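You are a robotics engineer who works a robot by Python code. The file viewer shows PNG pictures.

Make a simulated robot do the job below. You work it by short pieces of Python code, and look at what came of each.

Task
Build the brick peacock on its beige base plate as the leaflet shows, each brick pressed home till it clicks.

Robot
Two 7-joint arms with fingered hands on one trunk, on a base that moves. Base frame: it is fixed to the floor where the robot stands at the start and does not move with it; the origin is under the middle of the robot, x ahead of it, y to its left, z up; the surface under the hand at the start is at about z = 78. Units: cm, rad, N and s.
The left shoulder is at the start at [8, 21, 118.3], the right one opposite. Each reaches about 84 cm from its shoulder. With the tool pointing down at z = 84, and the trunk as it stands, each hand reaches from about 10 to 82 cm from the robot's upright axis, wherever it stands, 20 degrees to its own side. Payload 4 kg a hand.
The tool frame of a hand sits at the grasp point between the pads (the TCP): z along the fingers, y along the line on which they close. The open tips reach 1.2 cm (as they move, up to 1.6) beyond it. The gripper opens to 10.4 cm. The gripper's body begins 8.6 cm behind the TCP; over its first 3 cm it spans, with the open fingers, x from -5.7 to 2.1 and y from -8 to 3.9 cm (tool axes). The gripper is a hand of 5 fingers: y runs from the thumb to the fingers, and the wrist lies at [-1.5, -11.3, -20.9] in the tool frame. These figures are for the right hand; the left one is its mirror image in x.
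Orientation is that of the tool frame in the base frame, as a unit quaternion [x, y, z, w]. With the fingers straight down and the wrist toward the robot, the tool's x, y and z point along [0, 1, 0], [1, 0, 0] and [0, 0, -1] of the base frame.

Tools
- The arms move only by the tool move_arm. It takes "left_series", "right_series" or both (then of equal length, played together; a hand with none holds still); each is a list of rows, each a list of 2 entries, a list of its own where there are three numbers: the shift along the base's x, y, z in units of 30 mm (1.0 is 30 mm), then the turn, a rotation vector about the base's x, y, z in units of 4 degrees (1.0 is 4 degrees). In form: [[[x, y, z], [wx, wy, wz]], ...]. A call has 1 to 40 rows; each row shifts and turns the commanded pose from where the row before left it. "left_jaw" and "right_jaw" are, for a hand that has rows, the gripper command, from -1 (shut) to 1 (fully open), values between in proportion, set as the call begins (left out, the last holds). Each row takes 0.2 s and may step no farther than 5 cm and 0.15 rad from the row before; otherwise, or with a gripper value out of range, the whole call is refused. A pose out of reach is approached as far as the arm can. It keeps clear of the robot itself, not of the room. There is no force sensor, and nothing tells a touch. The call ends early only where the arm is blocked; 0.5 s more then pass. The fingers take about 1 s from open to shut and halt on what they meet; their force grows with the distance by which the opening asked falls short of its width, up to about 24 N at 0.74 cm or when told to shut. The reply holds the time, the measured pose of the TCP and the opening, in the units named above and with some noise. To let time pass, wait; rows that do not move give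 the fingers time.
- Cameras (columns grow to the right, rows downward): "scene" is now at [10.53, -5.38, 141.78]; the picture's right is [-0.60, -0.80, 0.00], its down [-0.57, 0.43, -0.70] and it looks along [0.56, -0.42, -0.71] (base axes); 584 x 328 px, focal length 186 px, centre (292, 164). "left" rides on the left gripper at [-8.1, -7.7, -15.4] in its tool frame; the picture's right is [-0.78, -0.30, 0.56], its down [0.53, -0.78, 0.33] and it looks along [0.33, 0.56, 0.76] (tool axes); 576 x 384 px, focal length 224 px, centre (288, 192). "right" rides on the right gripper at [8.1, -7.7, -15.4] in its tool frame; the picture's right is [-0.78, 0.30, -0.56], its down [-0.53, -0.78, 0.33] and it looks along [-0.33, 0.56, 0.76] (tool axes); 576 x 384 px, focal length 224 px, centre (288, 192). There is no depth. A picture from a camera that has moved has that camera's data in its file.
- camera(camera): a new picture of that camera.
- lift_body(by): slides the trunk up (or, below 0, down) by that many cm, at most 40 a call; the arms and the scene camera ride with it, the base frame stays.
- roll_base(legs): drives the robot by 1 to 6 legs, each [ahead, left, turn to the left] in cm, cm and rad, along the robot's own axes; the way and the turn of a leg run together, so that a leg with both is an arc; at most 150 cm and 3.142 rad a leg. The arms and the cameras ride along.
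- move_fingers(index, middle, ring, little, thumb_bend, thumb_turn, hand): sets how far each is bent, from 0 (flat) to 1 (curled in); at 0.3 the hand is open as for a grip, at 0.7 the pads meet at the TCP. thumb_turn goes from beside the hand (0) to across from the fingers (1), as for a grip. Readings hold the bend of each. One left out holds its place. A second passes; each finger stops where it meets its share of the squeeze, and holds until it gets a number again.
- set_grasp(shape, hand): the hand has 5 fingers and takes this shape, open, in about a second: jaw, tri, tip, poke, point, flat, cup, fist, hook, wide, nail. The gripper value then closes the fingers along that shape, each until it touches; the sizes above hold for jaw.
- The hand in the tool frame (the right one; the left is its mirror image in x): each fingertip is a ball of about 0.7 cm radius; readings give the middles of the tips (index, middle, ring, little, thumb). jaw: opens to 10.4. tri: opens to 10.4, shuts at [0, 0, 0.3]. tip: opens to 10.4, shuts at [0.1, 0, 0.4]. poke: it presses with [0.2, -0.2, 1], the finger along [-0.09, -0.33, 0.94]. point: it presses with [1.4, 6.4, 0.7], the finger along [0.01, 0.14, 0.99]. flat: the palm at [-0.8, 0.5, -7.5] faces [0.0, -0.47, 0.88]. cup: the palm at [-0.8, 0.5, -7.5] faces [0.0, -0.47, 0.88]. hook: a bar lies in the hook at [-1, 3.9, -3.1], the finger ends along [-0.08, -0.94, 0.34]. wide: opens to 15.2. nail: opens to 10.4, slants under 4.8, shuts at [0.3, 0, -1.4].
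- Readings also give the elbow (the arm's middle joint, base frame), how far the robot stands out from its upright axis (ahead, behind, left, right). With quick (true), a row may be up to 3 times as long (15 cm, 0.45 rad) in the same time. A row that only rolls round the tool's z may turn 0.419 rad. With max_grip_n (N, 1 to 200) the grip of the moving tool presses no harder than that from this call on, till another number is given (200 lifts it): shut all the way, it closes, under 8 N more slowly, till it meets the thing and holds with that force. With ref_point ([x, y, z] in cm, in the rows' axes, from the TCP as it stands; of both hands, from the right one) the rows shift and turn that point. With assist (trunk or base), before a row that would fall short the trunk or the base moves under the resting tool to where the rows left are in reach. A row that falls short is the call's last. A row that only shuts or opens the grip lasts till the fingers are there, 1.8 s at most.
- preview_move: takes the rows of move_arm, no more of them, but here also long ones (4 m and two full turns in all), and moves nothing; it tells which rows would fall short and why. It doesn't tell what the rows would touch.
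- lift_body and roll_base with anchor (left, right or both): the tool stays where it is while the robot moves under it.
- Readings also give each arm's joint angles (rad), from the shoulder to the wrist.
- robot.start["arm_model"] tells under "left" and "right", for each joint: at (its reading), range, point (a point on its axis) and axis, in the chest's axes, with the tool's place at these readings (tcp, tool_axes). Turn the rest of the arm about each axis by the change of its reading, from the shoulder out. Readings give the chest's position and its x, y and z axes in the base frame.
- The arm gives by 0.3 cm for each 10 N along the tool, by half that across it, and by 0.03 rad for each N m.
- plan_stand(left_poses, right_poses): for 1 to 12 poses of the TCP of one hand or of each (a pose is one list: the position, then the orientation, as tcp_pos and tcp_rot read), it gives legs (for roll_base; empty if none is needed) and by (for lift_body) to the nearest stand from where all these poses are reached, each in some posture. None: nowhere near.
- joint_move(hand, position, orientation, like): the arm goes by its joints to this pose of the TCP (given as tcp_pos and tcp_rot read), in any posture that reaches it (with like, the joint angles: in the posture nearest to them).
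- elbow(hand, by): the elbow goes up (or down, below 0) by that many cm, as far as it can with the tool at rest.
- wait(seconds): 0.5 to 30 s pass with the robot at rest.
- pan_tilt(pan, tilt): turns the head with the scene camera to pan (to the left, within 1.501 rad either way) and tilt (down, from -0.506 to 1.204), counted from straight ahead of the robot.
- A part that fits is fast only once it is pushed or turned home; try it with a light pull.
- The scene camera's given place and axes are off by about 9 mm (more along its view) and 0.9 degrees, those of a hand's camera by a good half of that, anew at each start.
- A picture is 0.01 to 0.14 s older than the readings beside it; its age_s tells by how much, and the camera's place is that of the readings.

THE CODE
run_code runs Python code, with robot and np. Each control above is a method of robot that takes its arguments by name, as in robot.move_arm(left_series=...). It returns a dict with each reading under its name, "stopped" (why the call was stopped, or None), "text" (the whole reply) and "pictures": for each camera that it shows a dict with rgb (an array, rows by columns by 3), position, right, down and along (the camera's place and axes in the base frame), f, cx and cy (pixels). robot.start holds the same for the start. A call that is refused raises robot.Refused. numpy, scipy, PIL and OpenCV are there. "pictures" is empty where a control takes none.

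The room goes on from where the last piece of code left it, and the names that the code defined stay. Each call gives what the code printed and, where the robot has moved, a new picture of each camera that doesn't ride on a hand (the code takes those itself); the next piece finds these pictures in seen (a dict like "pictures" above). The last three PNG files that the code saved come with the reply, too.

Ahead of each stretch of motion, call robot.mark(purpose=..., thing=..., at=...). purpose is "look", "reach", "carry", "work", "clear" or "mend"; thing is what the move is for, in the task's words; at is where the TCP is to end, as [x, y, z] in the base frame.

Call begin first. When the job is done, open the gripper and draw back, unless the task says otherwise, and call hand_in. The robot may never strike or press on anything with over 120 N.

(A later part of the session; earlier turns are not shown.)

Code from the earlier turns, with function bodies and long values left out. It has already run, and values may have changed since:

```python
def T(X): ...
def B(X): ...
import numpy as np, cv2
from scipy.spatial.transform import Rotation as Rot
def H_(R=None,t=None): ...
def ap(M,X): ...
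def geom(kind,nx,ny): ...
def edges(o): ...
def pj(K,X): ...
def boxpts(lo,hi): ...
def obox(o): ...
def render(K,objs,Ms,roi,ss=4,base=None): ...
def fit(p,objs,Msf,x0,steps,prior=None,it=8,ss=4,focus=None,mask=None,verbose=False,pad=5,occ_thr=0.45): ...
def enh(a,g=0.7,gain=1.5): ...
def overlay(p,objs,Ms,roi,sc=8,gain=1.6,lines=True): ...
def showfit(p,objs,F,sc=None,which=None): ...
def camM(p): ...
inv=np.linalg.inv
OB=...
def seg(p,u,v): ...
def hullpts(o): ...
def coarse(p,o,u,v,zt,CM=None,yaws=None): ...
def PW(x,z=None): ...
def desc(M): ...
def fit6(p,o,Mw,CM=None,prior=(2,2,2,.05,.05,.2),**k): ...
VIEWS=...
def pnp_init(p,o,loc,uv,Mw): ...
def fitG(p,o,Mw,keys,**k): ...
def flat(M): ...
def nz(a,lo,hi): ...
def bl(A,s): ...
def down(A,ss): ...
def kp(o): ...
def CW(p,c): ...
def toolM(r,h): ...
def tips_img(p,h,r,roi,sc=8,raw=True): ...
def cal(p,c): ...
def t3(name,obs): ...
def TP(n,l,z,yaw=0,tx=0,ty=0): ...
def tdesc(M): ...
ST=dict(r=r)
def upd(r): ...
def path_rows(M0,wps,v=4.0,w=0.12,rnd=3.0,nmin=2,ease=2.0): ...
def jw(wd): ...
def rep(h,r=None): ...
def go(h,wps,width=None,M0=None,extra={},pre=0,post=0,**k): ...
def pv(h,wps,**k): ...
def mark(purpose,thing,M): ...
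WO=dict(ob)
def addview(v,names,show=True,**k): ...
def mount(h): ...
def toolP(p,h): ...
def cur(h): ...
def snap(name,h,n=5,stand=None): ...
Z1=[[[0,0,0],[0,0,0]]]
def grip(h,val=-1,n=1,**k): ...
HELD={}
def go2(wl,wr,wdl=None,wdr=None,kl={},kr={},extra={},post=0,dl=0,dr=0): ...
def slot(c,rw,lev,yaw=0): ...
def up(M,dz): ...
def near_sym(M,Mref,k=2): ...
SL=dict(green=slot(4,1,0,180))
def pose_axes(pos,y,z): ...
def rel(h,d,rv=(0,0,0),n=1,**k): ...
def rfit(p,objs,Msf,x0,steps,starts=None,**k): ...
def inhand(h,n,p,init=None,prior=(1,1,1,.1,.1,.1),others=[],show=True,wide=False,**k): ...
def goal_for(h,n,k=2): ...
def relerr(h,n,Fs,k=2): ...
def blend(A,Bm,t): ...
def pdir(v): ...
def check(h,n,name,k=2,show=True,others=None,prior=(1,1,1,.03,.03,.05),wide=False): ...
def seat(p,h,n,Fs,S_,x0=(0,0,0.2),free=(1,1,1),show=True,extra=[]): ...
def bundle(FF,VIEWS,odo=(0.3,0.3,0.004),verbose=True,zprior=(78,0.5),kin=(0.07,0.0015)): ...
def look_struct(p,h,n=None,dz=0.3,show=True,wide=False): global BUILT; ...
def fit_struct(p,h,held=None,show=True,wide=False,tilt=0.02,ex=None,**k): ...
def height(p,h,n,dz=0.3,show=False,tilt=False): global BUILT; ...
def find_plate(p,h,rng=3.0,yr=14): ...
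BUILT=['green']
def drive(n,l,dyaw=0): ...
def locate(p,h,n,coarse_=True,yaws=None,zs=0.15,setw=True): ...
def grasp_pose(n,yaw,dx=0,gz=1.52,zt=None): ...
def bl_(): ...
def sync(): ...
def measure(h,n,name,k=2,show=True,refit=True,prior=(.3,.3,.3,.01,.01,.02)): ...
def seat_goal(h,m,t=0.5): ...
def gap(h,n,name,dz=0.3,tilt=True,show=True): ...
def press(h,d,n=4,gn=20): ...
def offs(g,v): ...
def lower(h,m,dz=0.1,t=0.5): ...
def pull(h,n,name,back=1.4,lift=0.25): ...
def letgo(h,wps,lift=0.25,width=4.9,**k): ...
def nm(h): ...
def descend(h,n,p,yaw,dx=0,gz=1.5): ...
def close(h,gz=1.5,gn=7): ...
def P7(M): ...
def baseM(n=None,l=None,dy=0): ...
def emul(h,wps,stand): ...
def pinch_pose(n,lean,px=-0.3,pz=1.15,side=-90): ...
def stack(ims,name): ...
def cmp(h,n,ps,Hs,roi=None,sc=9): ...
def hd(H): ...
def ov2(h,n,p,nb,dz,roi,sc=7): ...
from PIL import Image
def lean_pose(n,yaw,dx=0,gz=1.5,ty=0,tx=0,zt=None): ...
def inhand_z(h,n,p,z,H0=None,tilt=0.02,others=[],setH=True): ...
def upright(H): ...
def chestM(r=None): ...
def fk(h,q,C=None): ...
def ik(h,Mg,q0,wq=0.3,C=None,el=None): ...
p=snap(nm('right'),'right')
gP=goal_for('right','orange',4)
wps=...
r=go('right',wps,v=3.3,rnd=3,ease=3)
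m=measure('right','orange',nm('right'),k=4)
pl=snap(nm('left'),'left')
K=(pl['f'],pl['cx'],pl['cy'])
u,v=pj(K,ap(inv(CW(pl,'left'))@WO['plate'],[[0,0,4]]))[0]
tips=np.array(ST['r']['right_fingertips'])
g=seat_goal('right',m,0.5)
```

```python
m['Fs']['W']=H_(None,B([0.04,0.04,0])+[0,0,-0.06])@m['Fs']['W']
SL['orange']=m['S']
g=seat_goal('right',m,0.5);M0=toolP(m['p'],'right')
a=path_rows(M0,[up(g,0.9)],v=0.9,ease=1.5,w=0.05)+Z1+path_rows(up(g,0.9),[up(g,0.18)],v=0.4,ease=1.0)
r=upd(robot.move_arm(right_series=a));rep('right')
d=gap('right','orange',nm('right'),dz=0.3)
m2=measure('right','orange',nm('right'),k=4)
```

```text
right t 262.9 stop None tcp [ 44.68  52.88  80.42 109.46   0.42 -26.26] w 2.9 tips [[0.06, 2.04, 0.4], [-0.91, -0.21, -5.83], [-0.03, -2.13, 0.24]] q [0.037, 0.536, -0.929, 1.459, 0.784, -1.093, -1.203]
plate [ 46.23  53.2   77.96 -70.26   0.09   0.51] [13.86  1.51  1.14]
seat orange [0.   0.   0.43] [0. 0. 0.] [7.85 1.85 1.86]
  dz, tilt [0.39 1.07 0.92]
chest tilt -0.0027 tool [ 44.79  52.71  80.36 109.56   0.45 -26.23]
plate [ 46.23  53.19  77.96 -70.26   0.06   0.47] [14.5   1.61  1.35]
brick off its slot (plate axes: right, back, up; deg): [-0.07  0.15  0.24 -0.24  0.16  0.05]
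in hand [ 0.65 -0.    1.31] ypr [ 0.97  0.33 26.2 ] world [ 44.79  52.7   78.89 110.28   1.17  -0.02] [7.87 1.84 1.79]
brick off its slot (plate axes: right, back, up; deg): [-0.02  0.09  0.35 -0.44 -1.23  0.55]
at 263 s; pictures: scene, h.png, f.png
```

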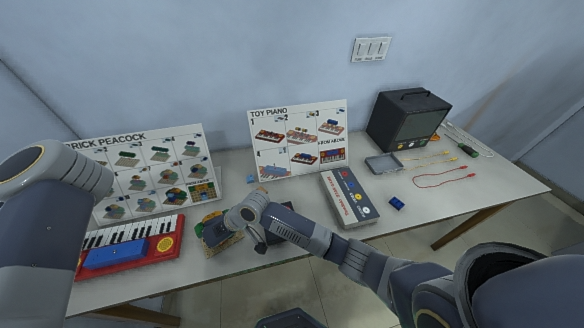

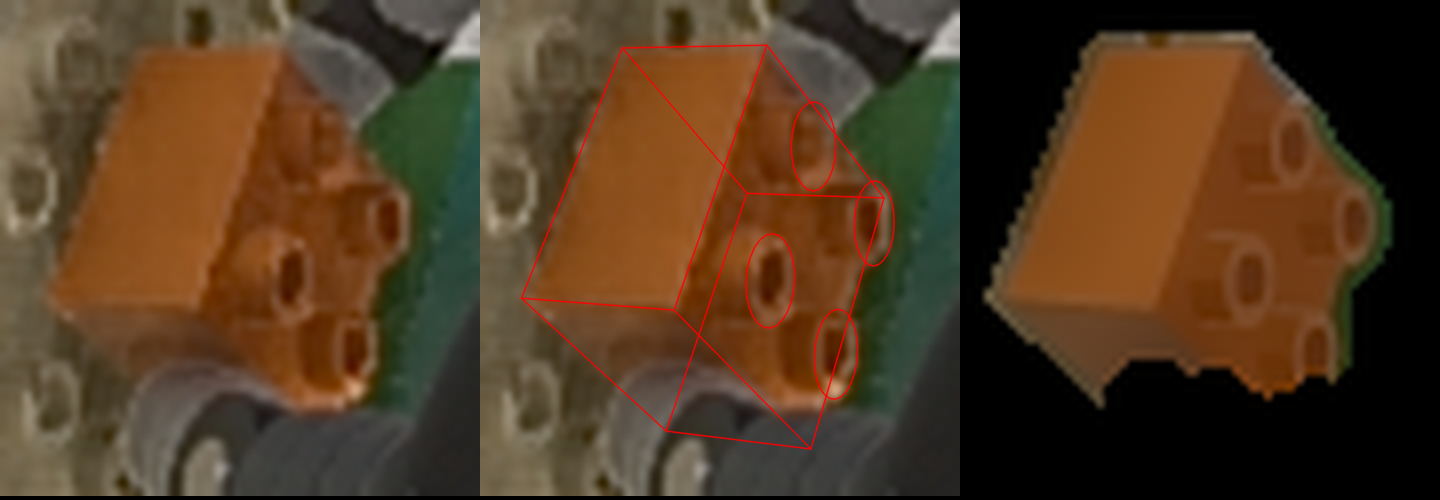

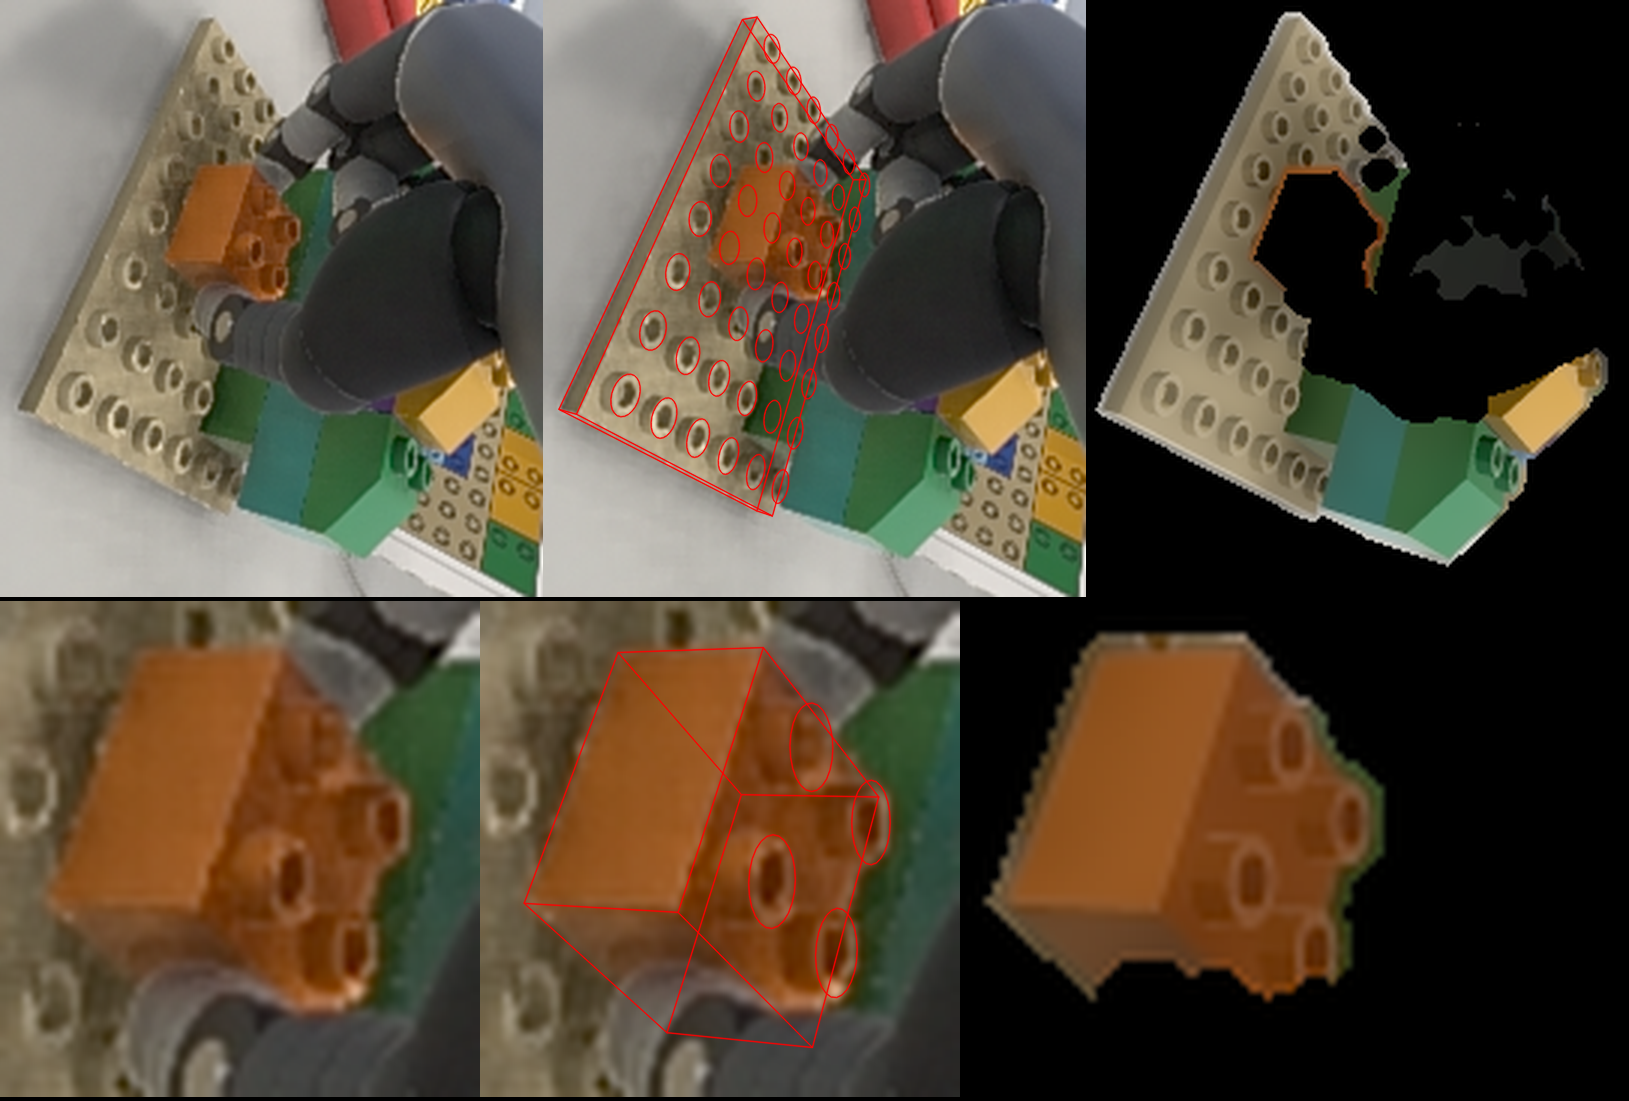

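```python
mark('work','orange brick',up(cur('right'),-0.4))
press('right',1.3,gn=16)
d=gap('right','orange',nm('right'),dz=0.1)
```

```text
right t 264.1 stop None tcp [ 44.62  52.81  80.24 109.34   0.2  -26.94] w 2.69 tips [[-0.02, 1.89, 0.36], [-0.91, -0.21, -5.83], [-0.15, -2.18, 0.27]] q [0.04, 0.524, -0.929, 1.454, 0.778, -1.073, -1.213]
plate [ 46.04  53.3   78.01 -70.26   0.03   0.45] [14.27  1.53  1.25]
seat orange [0.   0.   0.34] [0. 0. 0.] [8.15 1.99 2.1 ]
  dz, tilt [0.31 1.2  0.28]
chest tilt -0.0001 tool [ 44.54  52.79  80.16 109.34   0.11 -26.98]
at 264 s; pictures: scene, h.png
```

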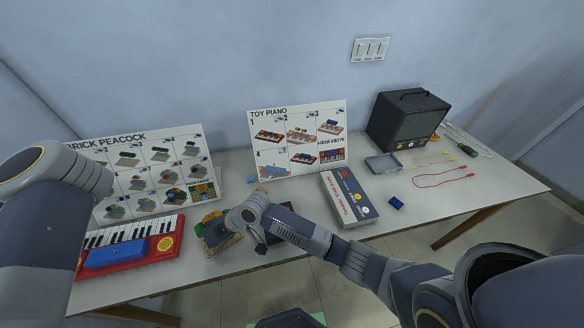

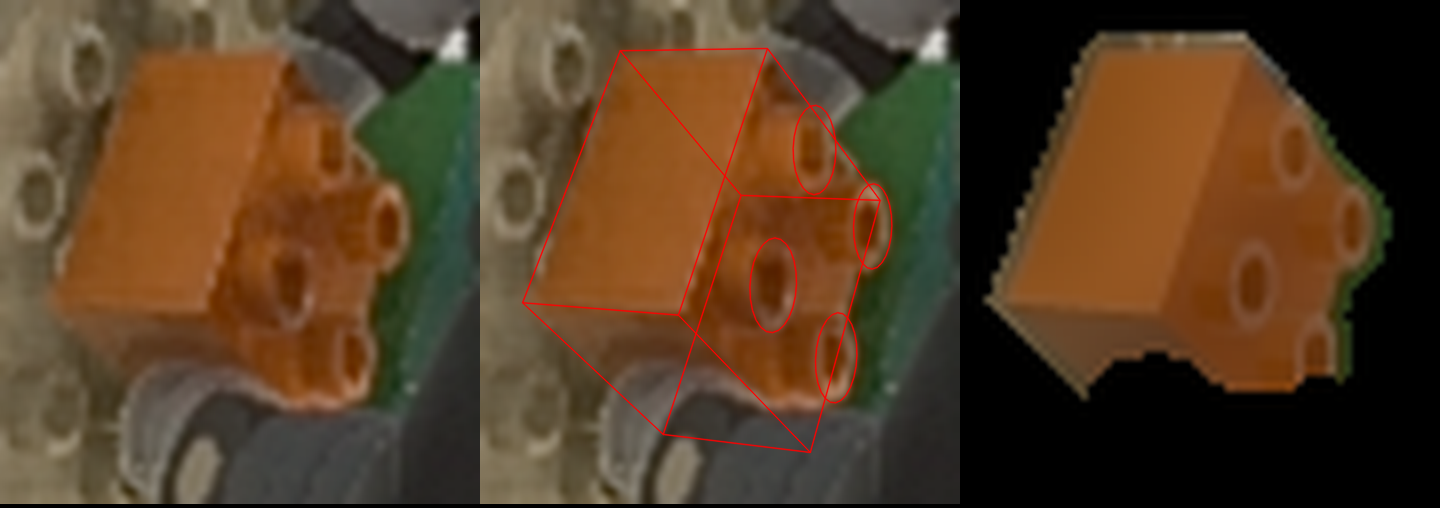

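```python
def loose(p,h,n,dz=0.37,free=(1,1,0),show=True):
    global BUILT
    S0=SL[n];B0=list(BUILT);SL[n]=H_(None,[0,0,dz])@S0;BUILT=[b for b in B0 if b!=n]+[n]
    try: Fs=fit_struct(p,h,show=False,ex=n)
    finally: SL[n]=S0;BUILT=B0
    names=['plate']+[b for b in BUILT if b!=n];objs=[OB[n]]+[OB[b] for b in names];M=Fs['Ms'][0];Mo=[M]+[M@SL[b] for b in names[1:]]
    c=S0[:3,3];f=lambda x:M@H_(None,c+[x[0],x[1],dz+x[5]*free[2]])@H_(Rot.from_rotvec([x[2],x[3],x[4]]).as_matrix())@H_(S0[:3,:3])
    F=rfit(p,objs,lambda x:[f(x)]+Mo,np.zeros(6),[.03,.03,.012,.012,.012,.03],prior=[1,1,.03,.03,.1,1],focus=[0])
    print('right,back',F['x'][:2],'dz',dz+F['x'][5]*free[2],'rot',np.degrees(F['x'][2:5]),F['rms'])
    if show: stack([showfit(p,objs,F,which=[0])],'h.png')
    return Fs,F
p=VIEWS[list(VIEWS)[-1]][0]
Fs,F=loose(p,'right','orange');Fs,F=loose(p,'right','orange',free=(1,1,1))
print(ap(inv(Fs['W'])@toolP(p,'right'),np.array(ST['r']['right_fingertips'])))
Image.fromarray(np.clip(p['rgb'][190:310,230:370]*1.7,0,255).astype(np.uint8)).resize((1400,1200),Image.LANCZOS).save('a.png')
```

```text
plate [ 46.04  53.3   78.01 -70.22   0.04   0.46] [14.41  1.55  1.23]
right,back [ 0.08 -0.05] dz 0.37 rot [-0.71 -0.93 -0.13] [8.26 1.92 1.97]
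plate [ 46.04  53.3   78.01 -70.22   0.04   0.46] [14.41  1.55  1.23]
right,back [-0.01  0.08] dz 0.27135942094672905 rot [-0.65 -0.71  0.17] [7.95 1.89 1.93]
[[-1.92 -1.37  1.84]
 [ 0.15 -3.35  7.78]
 [ 0.27 -2.22  9.04]
 [ 0.54 -1.35 10.02]
 [ 2.15 -1.32  1.99]]
at 264 s; pictures: h.png, a.png
```

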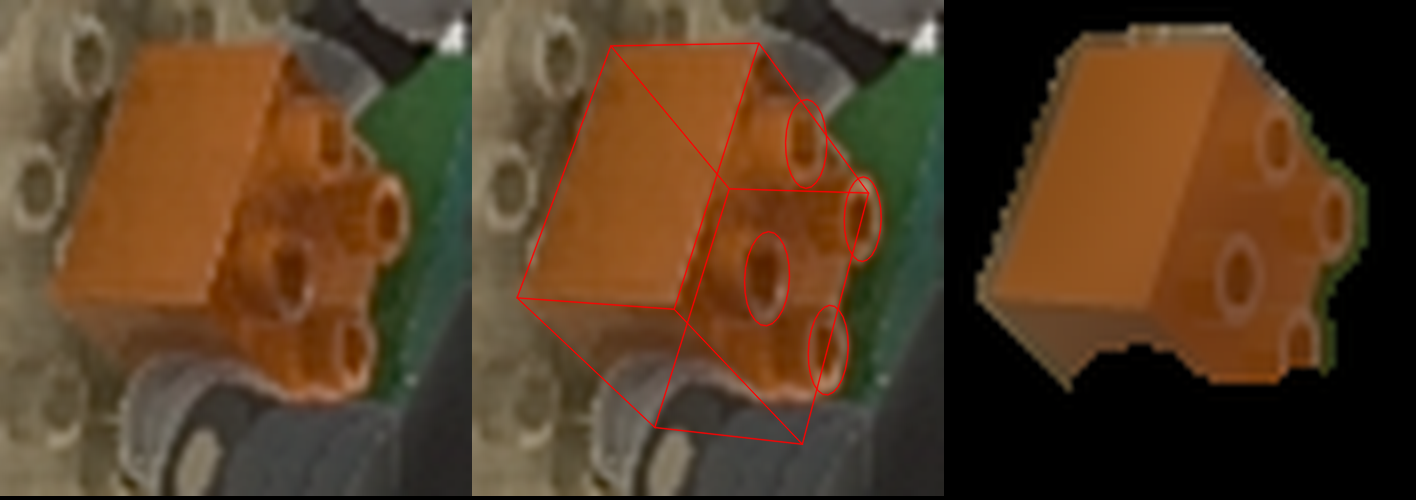

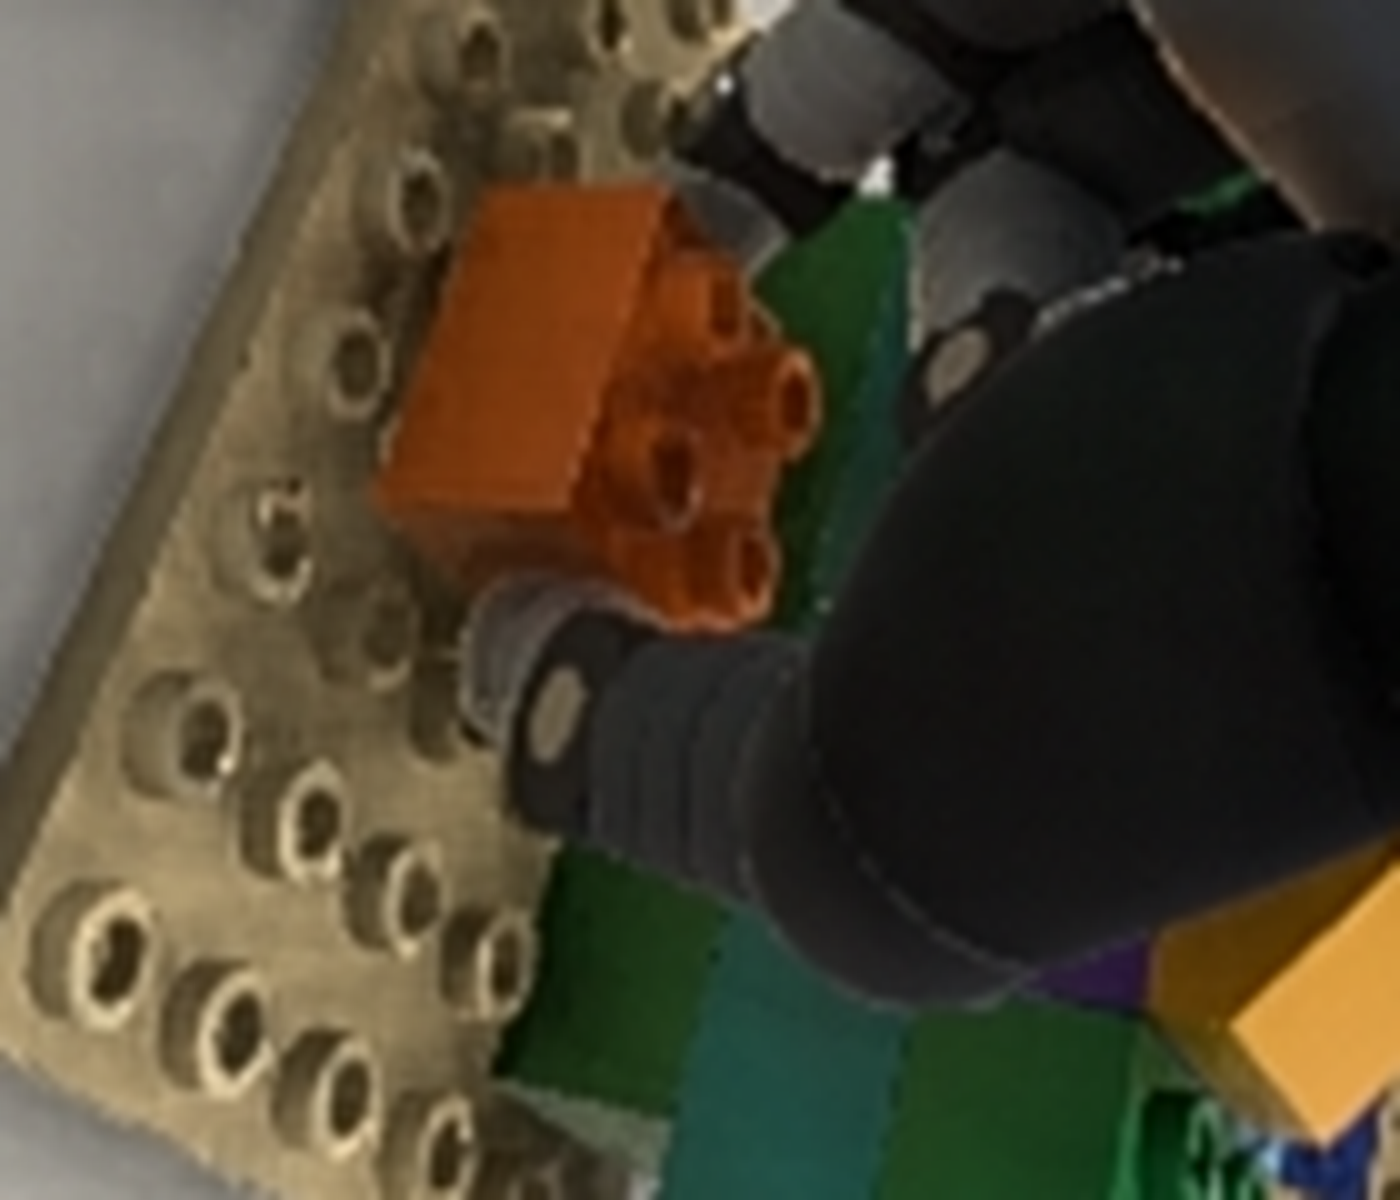

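```python
WO['plate']=flat(Fs['W']);sync()
r=rel('right',[0,0,1.1],n=3,max_grip_n=7)
c=cur('right');Wp=WO['plate']
# pad line over the middle of the brick, tip balls 0.55 above the stud rims
tgt=ap(Wp,[[0,-1.6,0.6+0.35+1.92+1.07+0.6]])[0]
gT=H_(c[:3,:3],tgt-c[:3,:3]@np.array([0,0,0.35]));print(tdesc(c),tdesc(gT))
mid=c.copy();mid[2,3]=gT[2,3]-0.6
r=go('right',[mid,gT],width=4.4,pre=2,v=1.2,rnd=0.5)
p=snap(nm('right'),'right');Fs,F=loose(p,'right','orange',free=(1,1,1));Fs,F=loose(p,'right','orange',dz=0.35)
Image.fromarray(np.clip(p['rgb'][190:330,210:370]*1.7,0,255).astype(np.uint8)).resize((1280,1120),Image.LANCZOS).save('a.png')
```

```text
right t 265.2 stop None tcp [ 44.71  52.78  80.31 109.49   0.28 -26.33] w 2.74 tips [[0.06, 1.97, 0.42], [-0.91, -0.21, -5.83], [0.01, -2.22, 0.32]] q [0.037, 0.534, -0.927, 1.457, 0.782, -1.091, -1.206]
[ 44.68  52.72  80.27 109.62   0.47 -26.28] [ 44.38  52.71  82.87 109.62   0.47 -26.28]
right t 267.6 stop None tcp [ 44.41  52.63  82.82 109.44   0.52 -26.29] w 4.58 tips [[0.0, 2.97, 0.37], [-0.9, -0.28, -4.63], [-0.05, -2.99, 0.33]] q [0.031, 0.56, -0.915, 1.517, 0.777, -1.154, -1.15]
plate [ 46.23  53.42  78.07 -70.5    0.06   0.24] [12.08  1.2   1.05]
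right,back [-0.02  0.1 ] dz 0.2763096509826892 rot [ 0.44 -0.87 -0.65] [8.72 2.54 2.38]
plate [ 46.23  53.42  78.07 -70.5    0.05   0.21] [12.09  1.2   1.05]
right,back [0.02 0.01] dz 0.35 rot [ 0.25 -0.64 -0.37] [8.83 2.55 2.39]
at 268 s; pictures: scene, h.png, a.png
```

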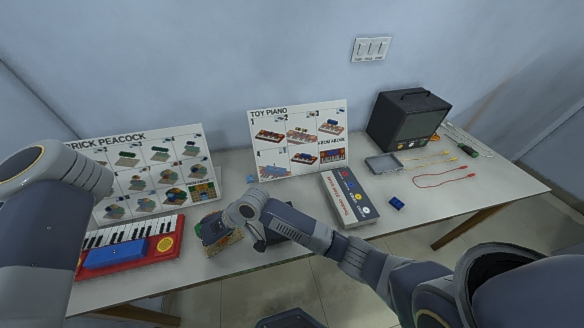

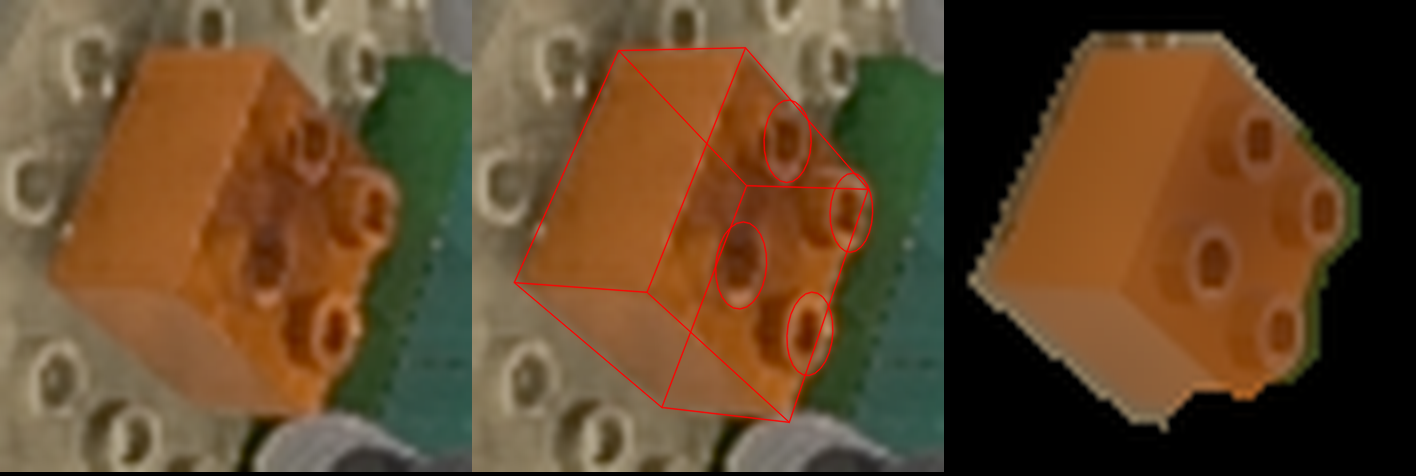

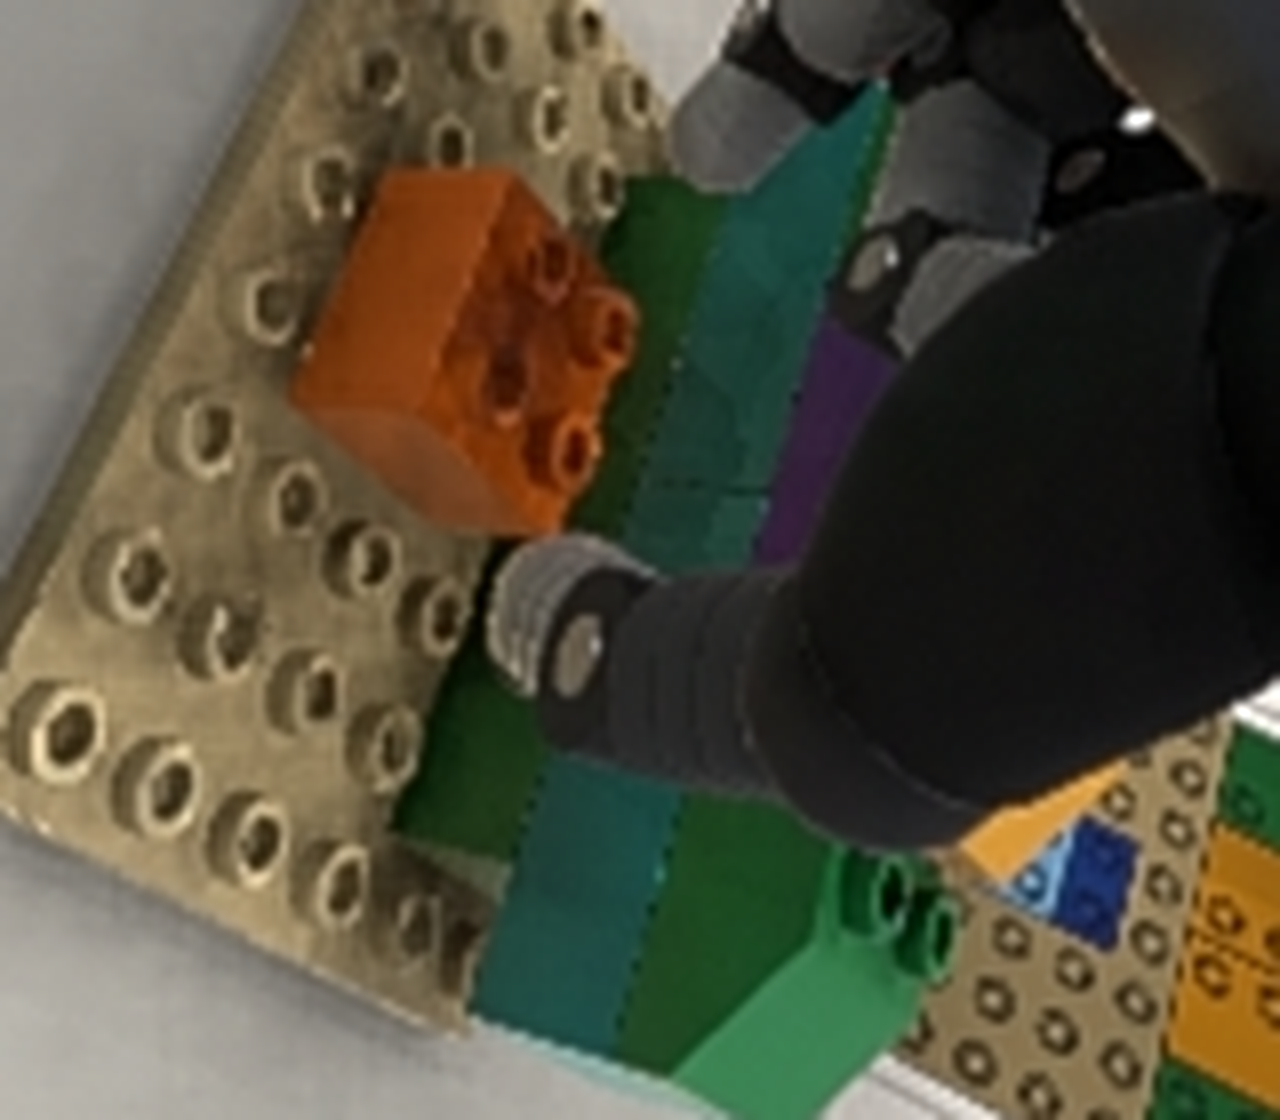

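```python
Wp=Fs['W'];Rr=TP(0,0,0,109.5,0,-16)[:3,:3]
tp=lambda hgt:H_(Rr,ap(Wp,[[0,-1.6,hgt]])[0]-Rr@np.array([0,0,0.35]))
M0=toolP(p,'right');print(ap(inv(Wp)@M0,[[0,0,0.35]]))
a=path_rows(M0,[tp(4.55)],v=0.5,w=0.05,nmin=5)+path_rows(tp(4.55),[tp(4.0)],v=0.4,ease=1)+path_rows(tp(4.0),[tp(2.6)],v=0.35,ease=1)+Z1
r=upd(robot.move_arm(right_series=a,right_jaw=jw(0.3),max_grip_n=16));rep('right')
d=gap('right','orange',nm('right'),dz=0.1)
p=VIEWS[list(VIEWS)[-1]][0]
print(ap(inv(WO['plate'])@toolP(p,'right'),np.array(ST['r']['right_fingertips'])))
Image.fromarray(np.clip(p['rgb'][190:330,210:370]*1.7,0,255).astype(np.uint8)).resize((1280,1120),Image.LANCZOS).save('a.png')
```

```text
[[-0.08 -1.74  4.45]]
right t 271.1 stop None tcp [ 44.55  52.69  82.04 109.6   -0.17 -16.65] w 0.41 tips [[0.18, 0.52, 0.29], [-0.84, -0.26, -5.47], [0.01, -0.65, 0.13]] q [-0.031, 0.66, -0.862, 1.363, 0.922, -1.234, -1.127]
plate [ 46.17  53.25  78.03 -70.18   0.13   0.09] [11.54  1.22  1.1 ]
seat orange [0.   0.   0.19] [0.   0.   0.01] [8.8  2.49 2.54]
  dz, tilt [ 0.18  0.52 -0.69]
chest tilt -0.0005 tool [ 44.53  52.65  81.97 109.51  -0.3  -16.67]
[[-0.52 -1.82  3.62]
 [ 0.27 -2.49  9.43]
 [ 0.59 -1.18 10.55]
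 [ 0.63 -0.19 11.48]
 [ 0.65 -1.71  3.82]]
at 271 s; pictures: scene, h.png, a.png
```

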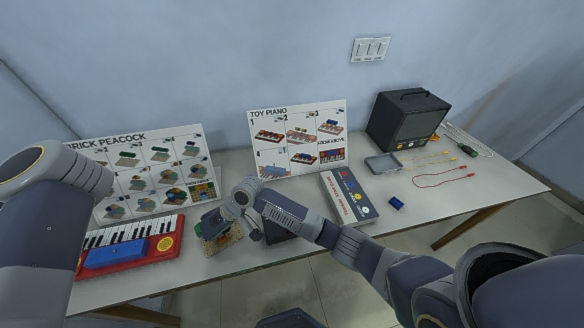

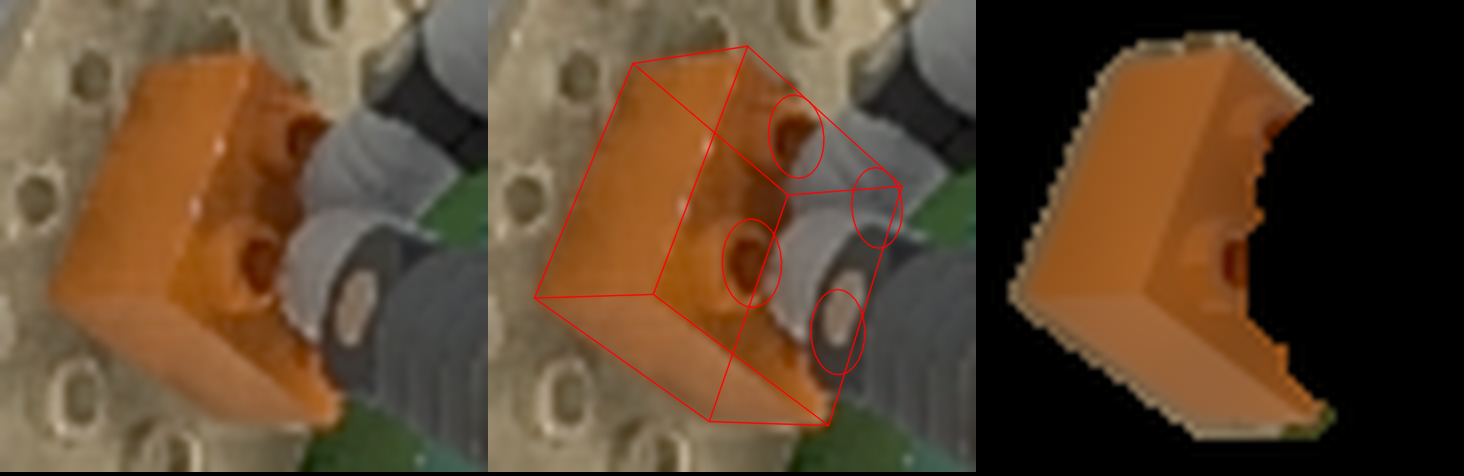

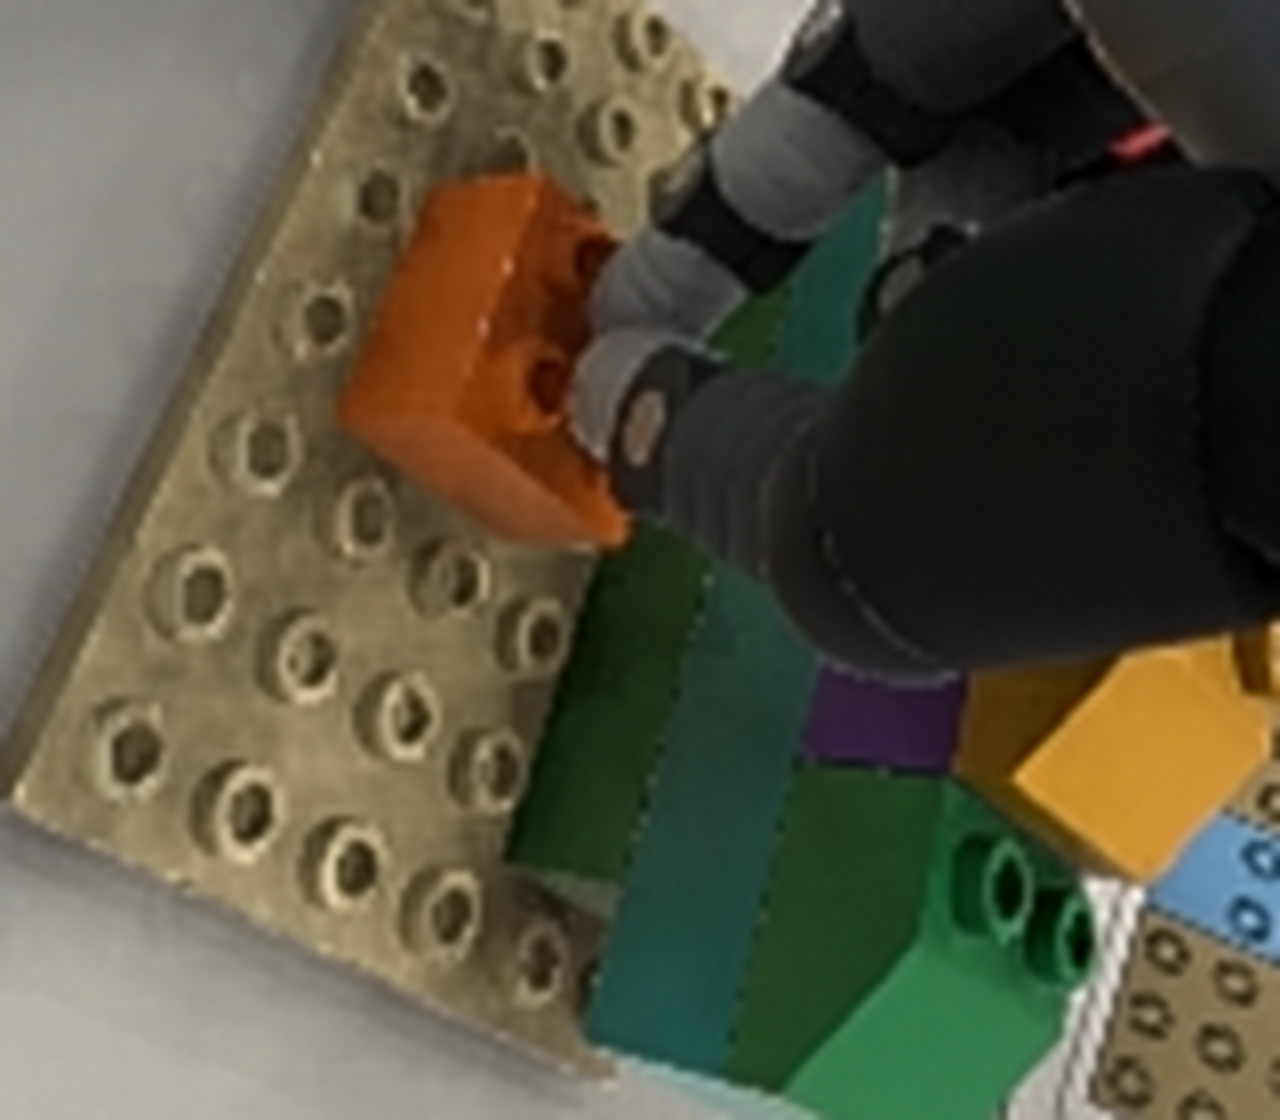

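```python
r=upd(robot.move_arm(right_series=[[[0,0,-0.7/9],[0,0,0]]]*3+Z1));rep('right')
d=gap('right','orange',nm('right'),dz=0.05)
p=VIEWS[list(VIEWS)[-1]][0]
print(ap(inv(WO['plate'])@toolP(p,'right'),np.array(ST['r']['right_fingertips'])))
Image.fromarray(np.clip(p['rgb'][190:330,210:370]*1.7,0,255).astype(np.uint8)).resize((1280,1120),Image.LANCZOS).save('a.png')
```

```text
right t 272.4 stop None tcp [ 44.61  52.7   81.82 109.37  -0.3  -16.98] w 0.46 tips [[0.18, 0.52, 0.29], [-0.84, -0.26, -5.47], [-0.08, -0.6, 0.16]] q [-0.031, 0.654, -0.862, 1.363, 0.918, -1.225, -1.131]
plate [ 46.16  53.35  77.95 -70.4   -0.19  -0.14] [11.55  1.19  1.13]
seat orange [0.   0.   0.14] [0.   0.   0.01] [10.43  2.74  2.91]
  dz, tilt [ 0.18 -0.62 -0.79]
chest tilt 0.0007 tool [ 44.49  52.75  81.82 109.41  -0.37 -17.04]
[[-0.5  -1.87  3.54]
 [ 0.33 -2.6   9.33]
 [ 0.62 -1.25 10.63]
 [ 0.78 -0.3  11.43]
 [ 0.62 -1.67  3.73]]
at 272 s; pictures: scene, h.png, a.png
```

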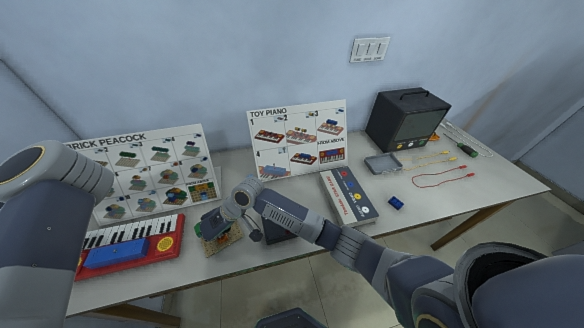

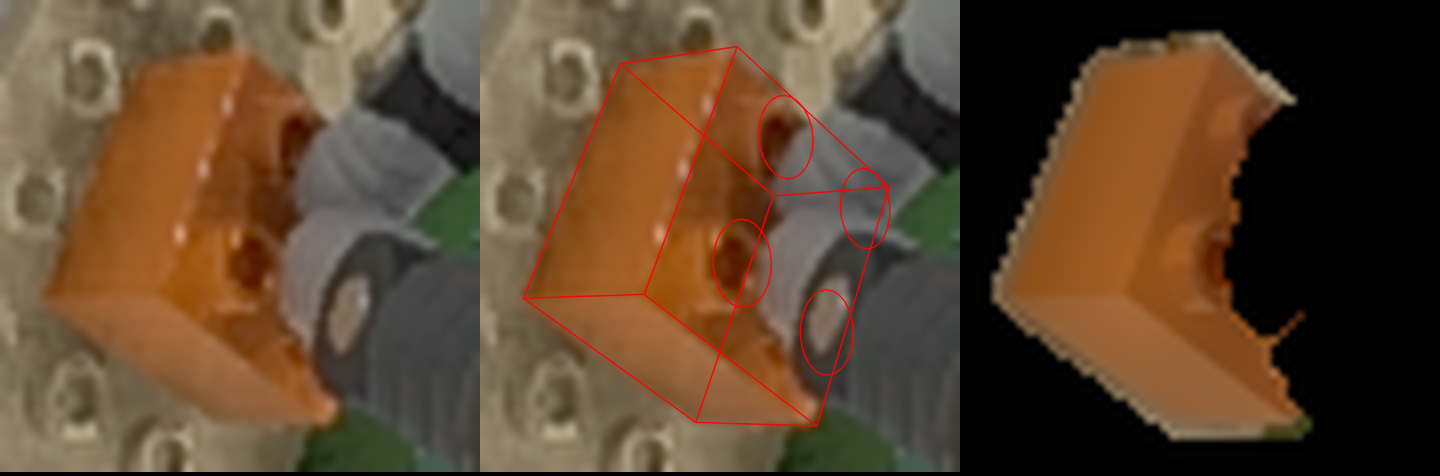

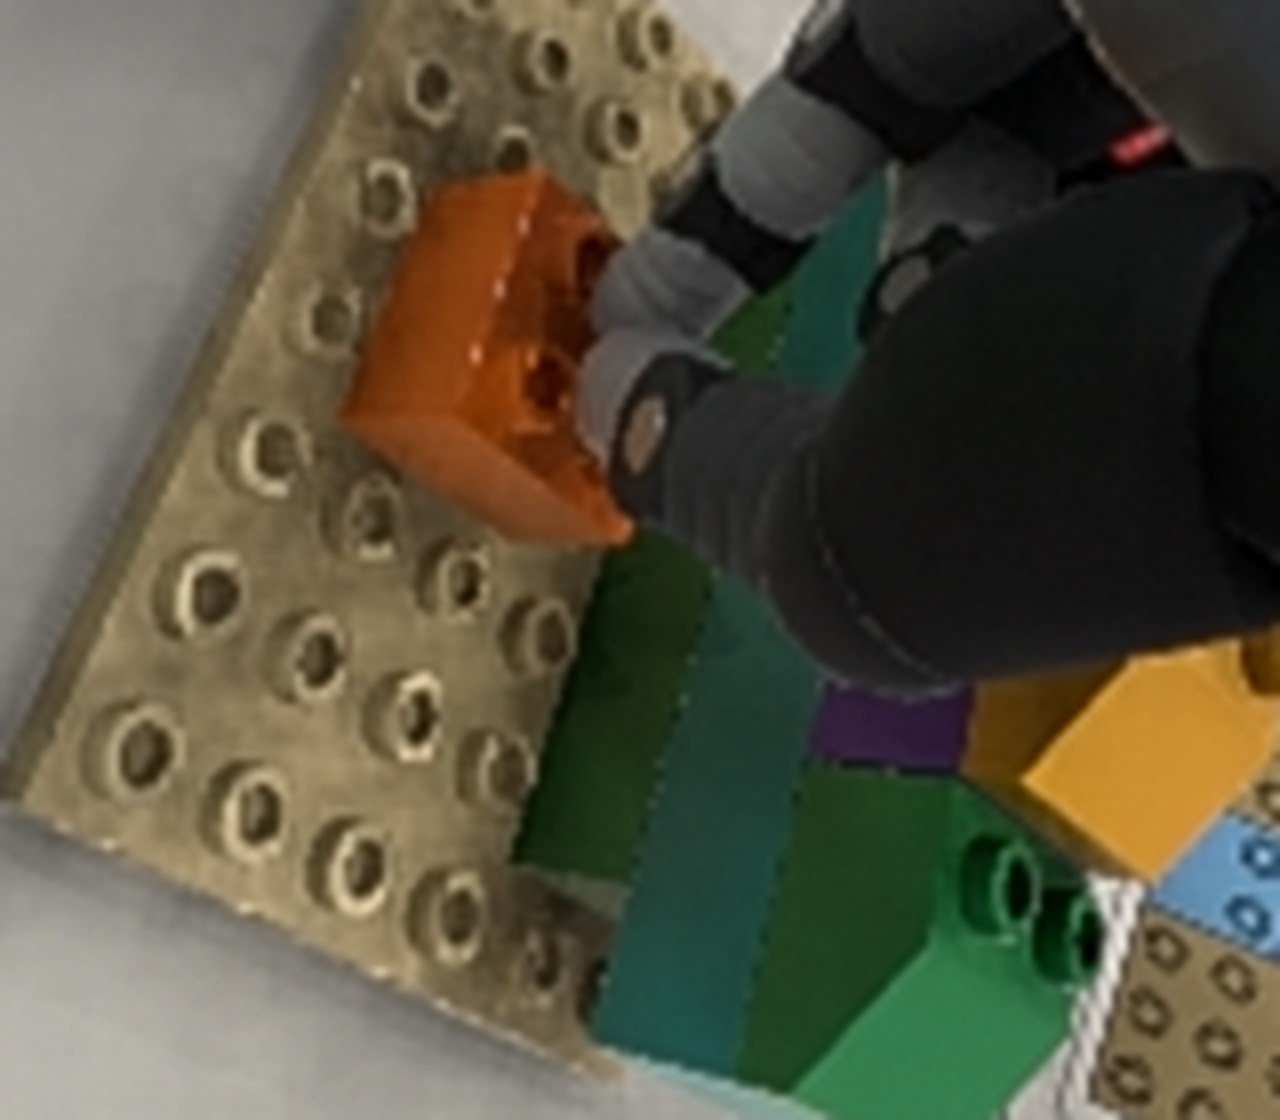

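```python
import cv2
def lines(p,h,W,segs,box,sc=12,gain=1.7,name='a.png'):
    x0,y0,x1,y1=box;K=(p['f'],p['cx'],p['cy']);M=inv(CW(p,h))@W
    im=np.array(Image.fromarray(np.clip(p['rgb'][y0:y1,x0:x1]*gain,0,255).astype(np.uint8)).resize(((x1-x0)*sc,(y1-y0)*sc),Image.BICUBIC))
    for P,col in segs:
        q=(pj(K,ap(M,np.array(P,float)))-[x0,y0])*sc
        for a,b in zip(q[:-1],q[1:]):
            for t in np.linspace(0,1,25): c=a+t*(b-a);cv2.circle(im,(int(c[0]),int(c[1])),1,col,-1)
    Image.fromarray(im).save(name)
def oedges(dz,e=1.575,cy=-1.6,z0=0.6,H=1.92):
    z=z0+dz;return [[-e,cy-e,z],[e,cy-e,z],[e,cy+e,z],[e,cy+e,z+H],[e,cy-e,z+H],[-e,cy-e,z+H],[-e,cy-e,z]]
circ=lambda x,y,z,r=0.47:[[x+r*np.cos(t),y+r*np.sin(t),z] for t in np.linspace(0,6.283,4)]
segs=[(oedges(0),(0,255,0)),(oedges(0.33),(0,255,255)),([[1,1.625,.6],[4.775,1.625,.6],[4.775,4.775,.6]],(255,0,0)),([[-6.4,-4.8,.6],[6.4,-4.8,.6],[6.4,4.8,.6]],(255,0,0))]
segs+=[([[x,y,1.05],[x,y,1.051]],(255,0,255)) for x in np.arange(-5.6,6,1.6) for y in np.arange(-4,1,1.6)]
lines(p,'right',WO['plate'],segs,(215,195,315,305),sc=12)
```

```text
at 272 s; pictures: a.png
```

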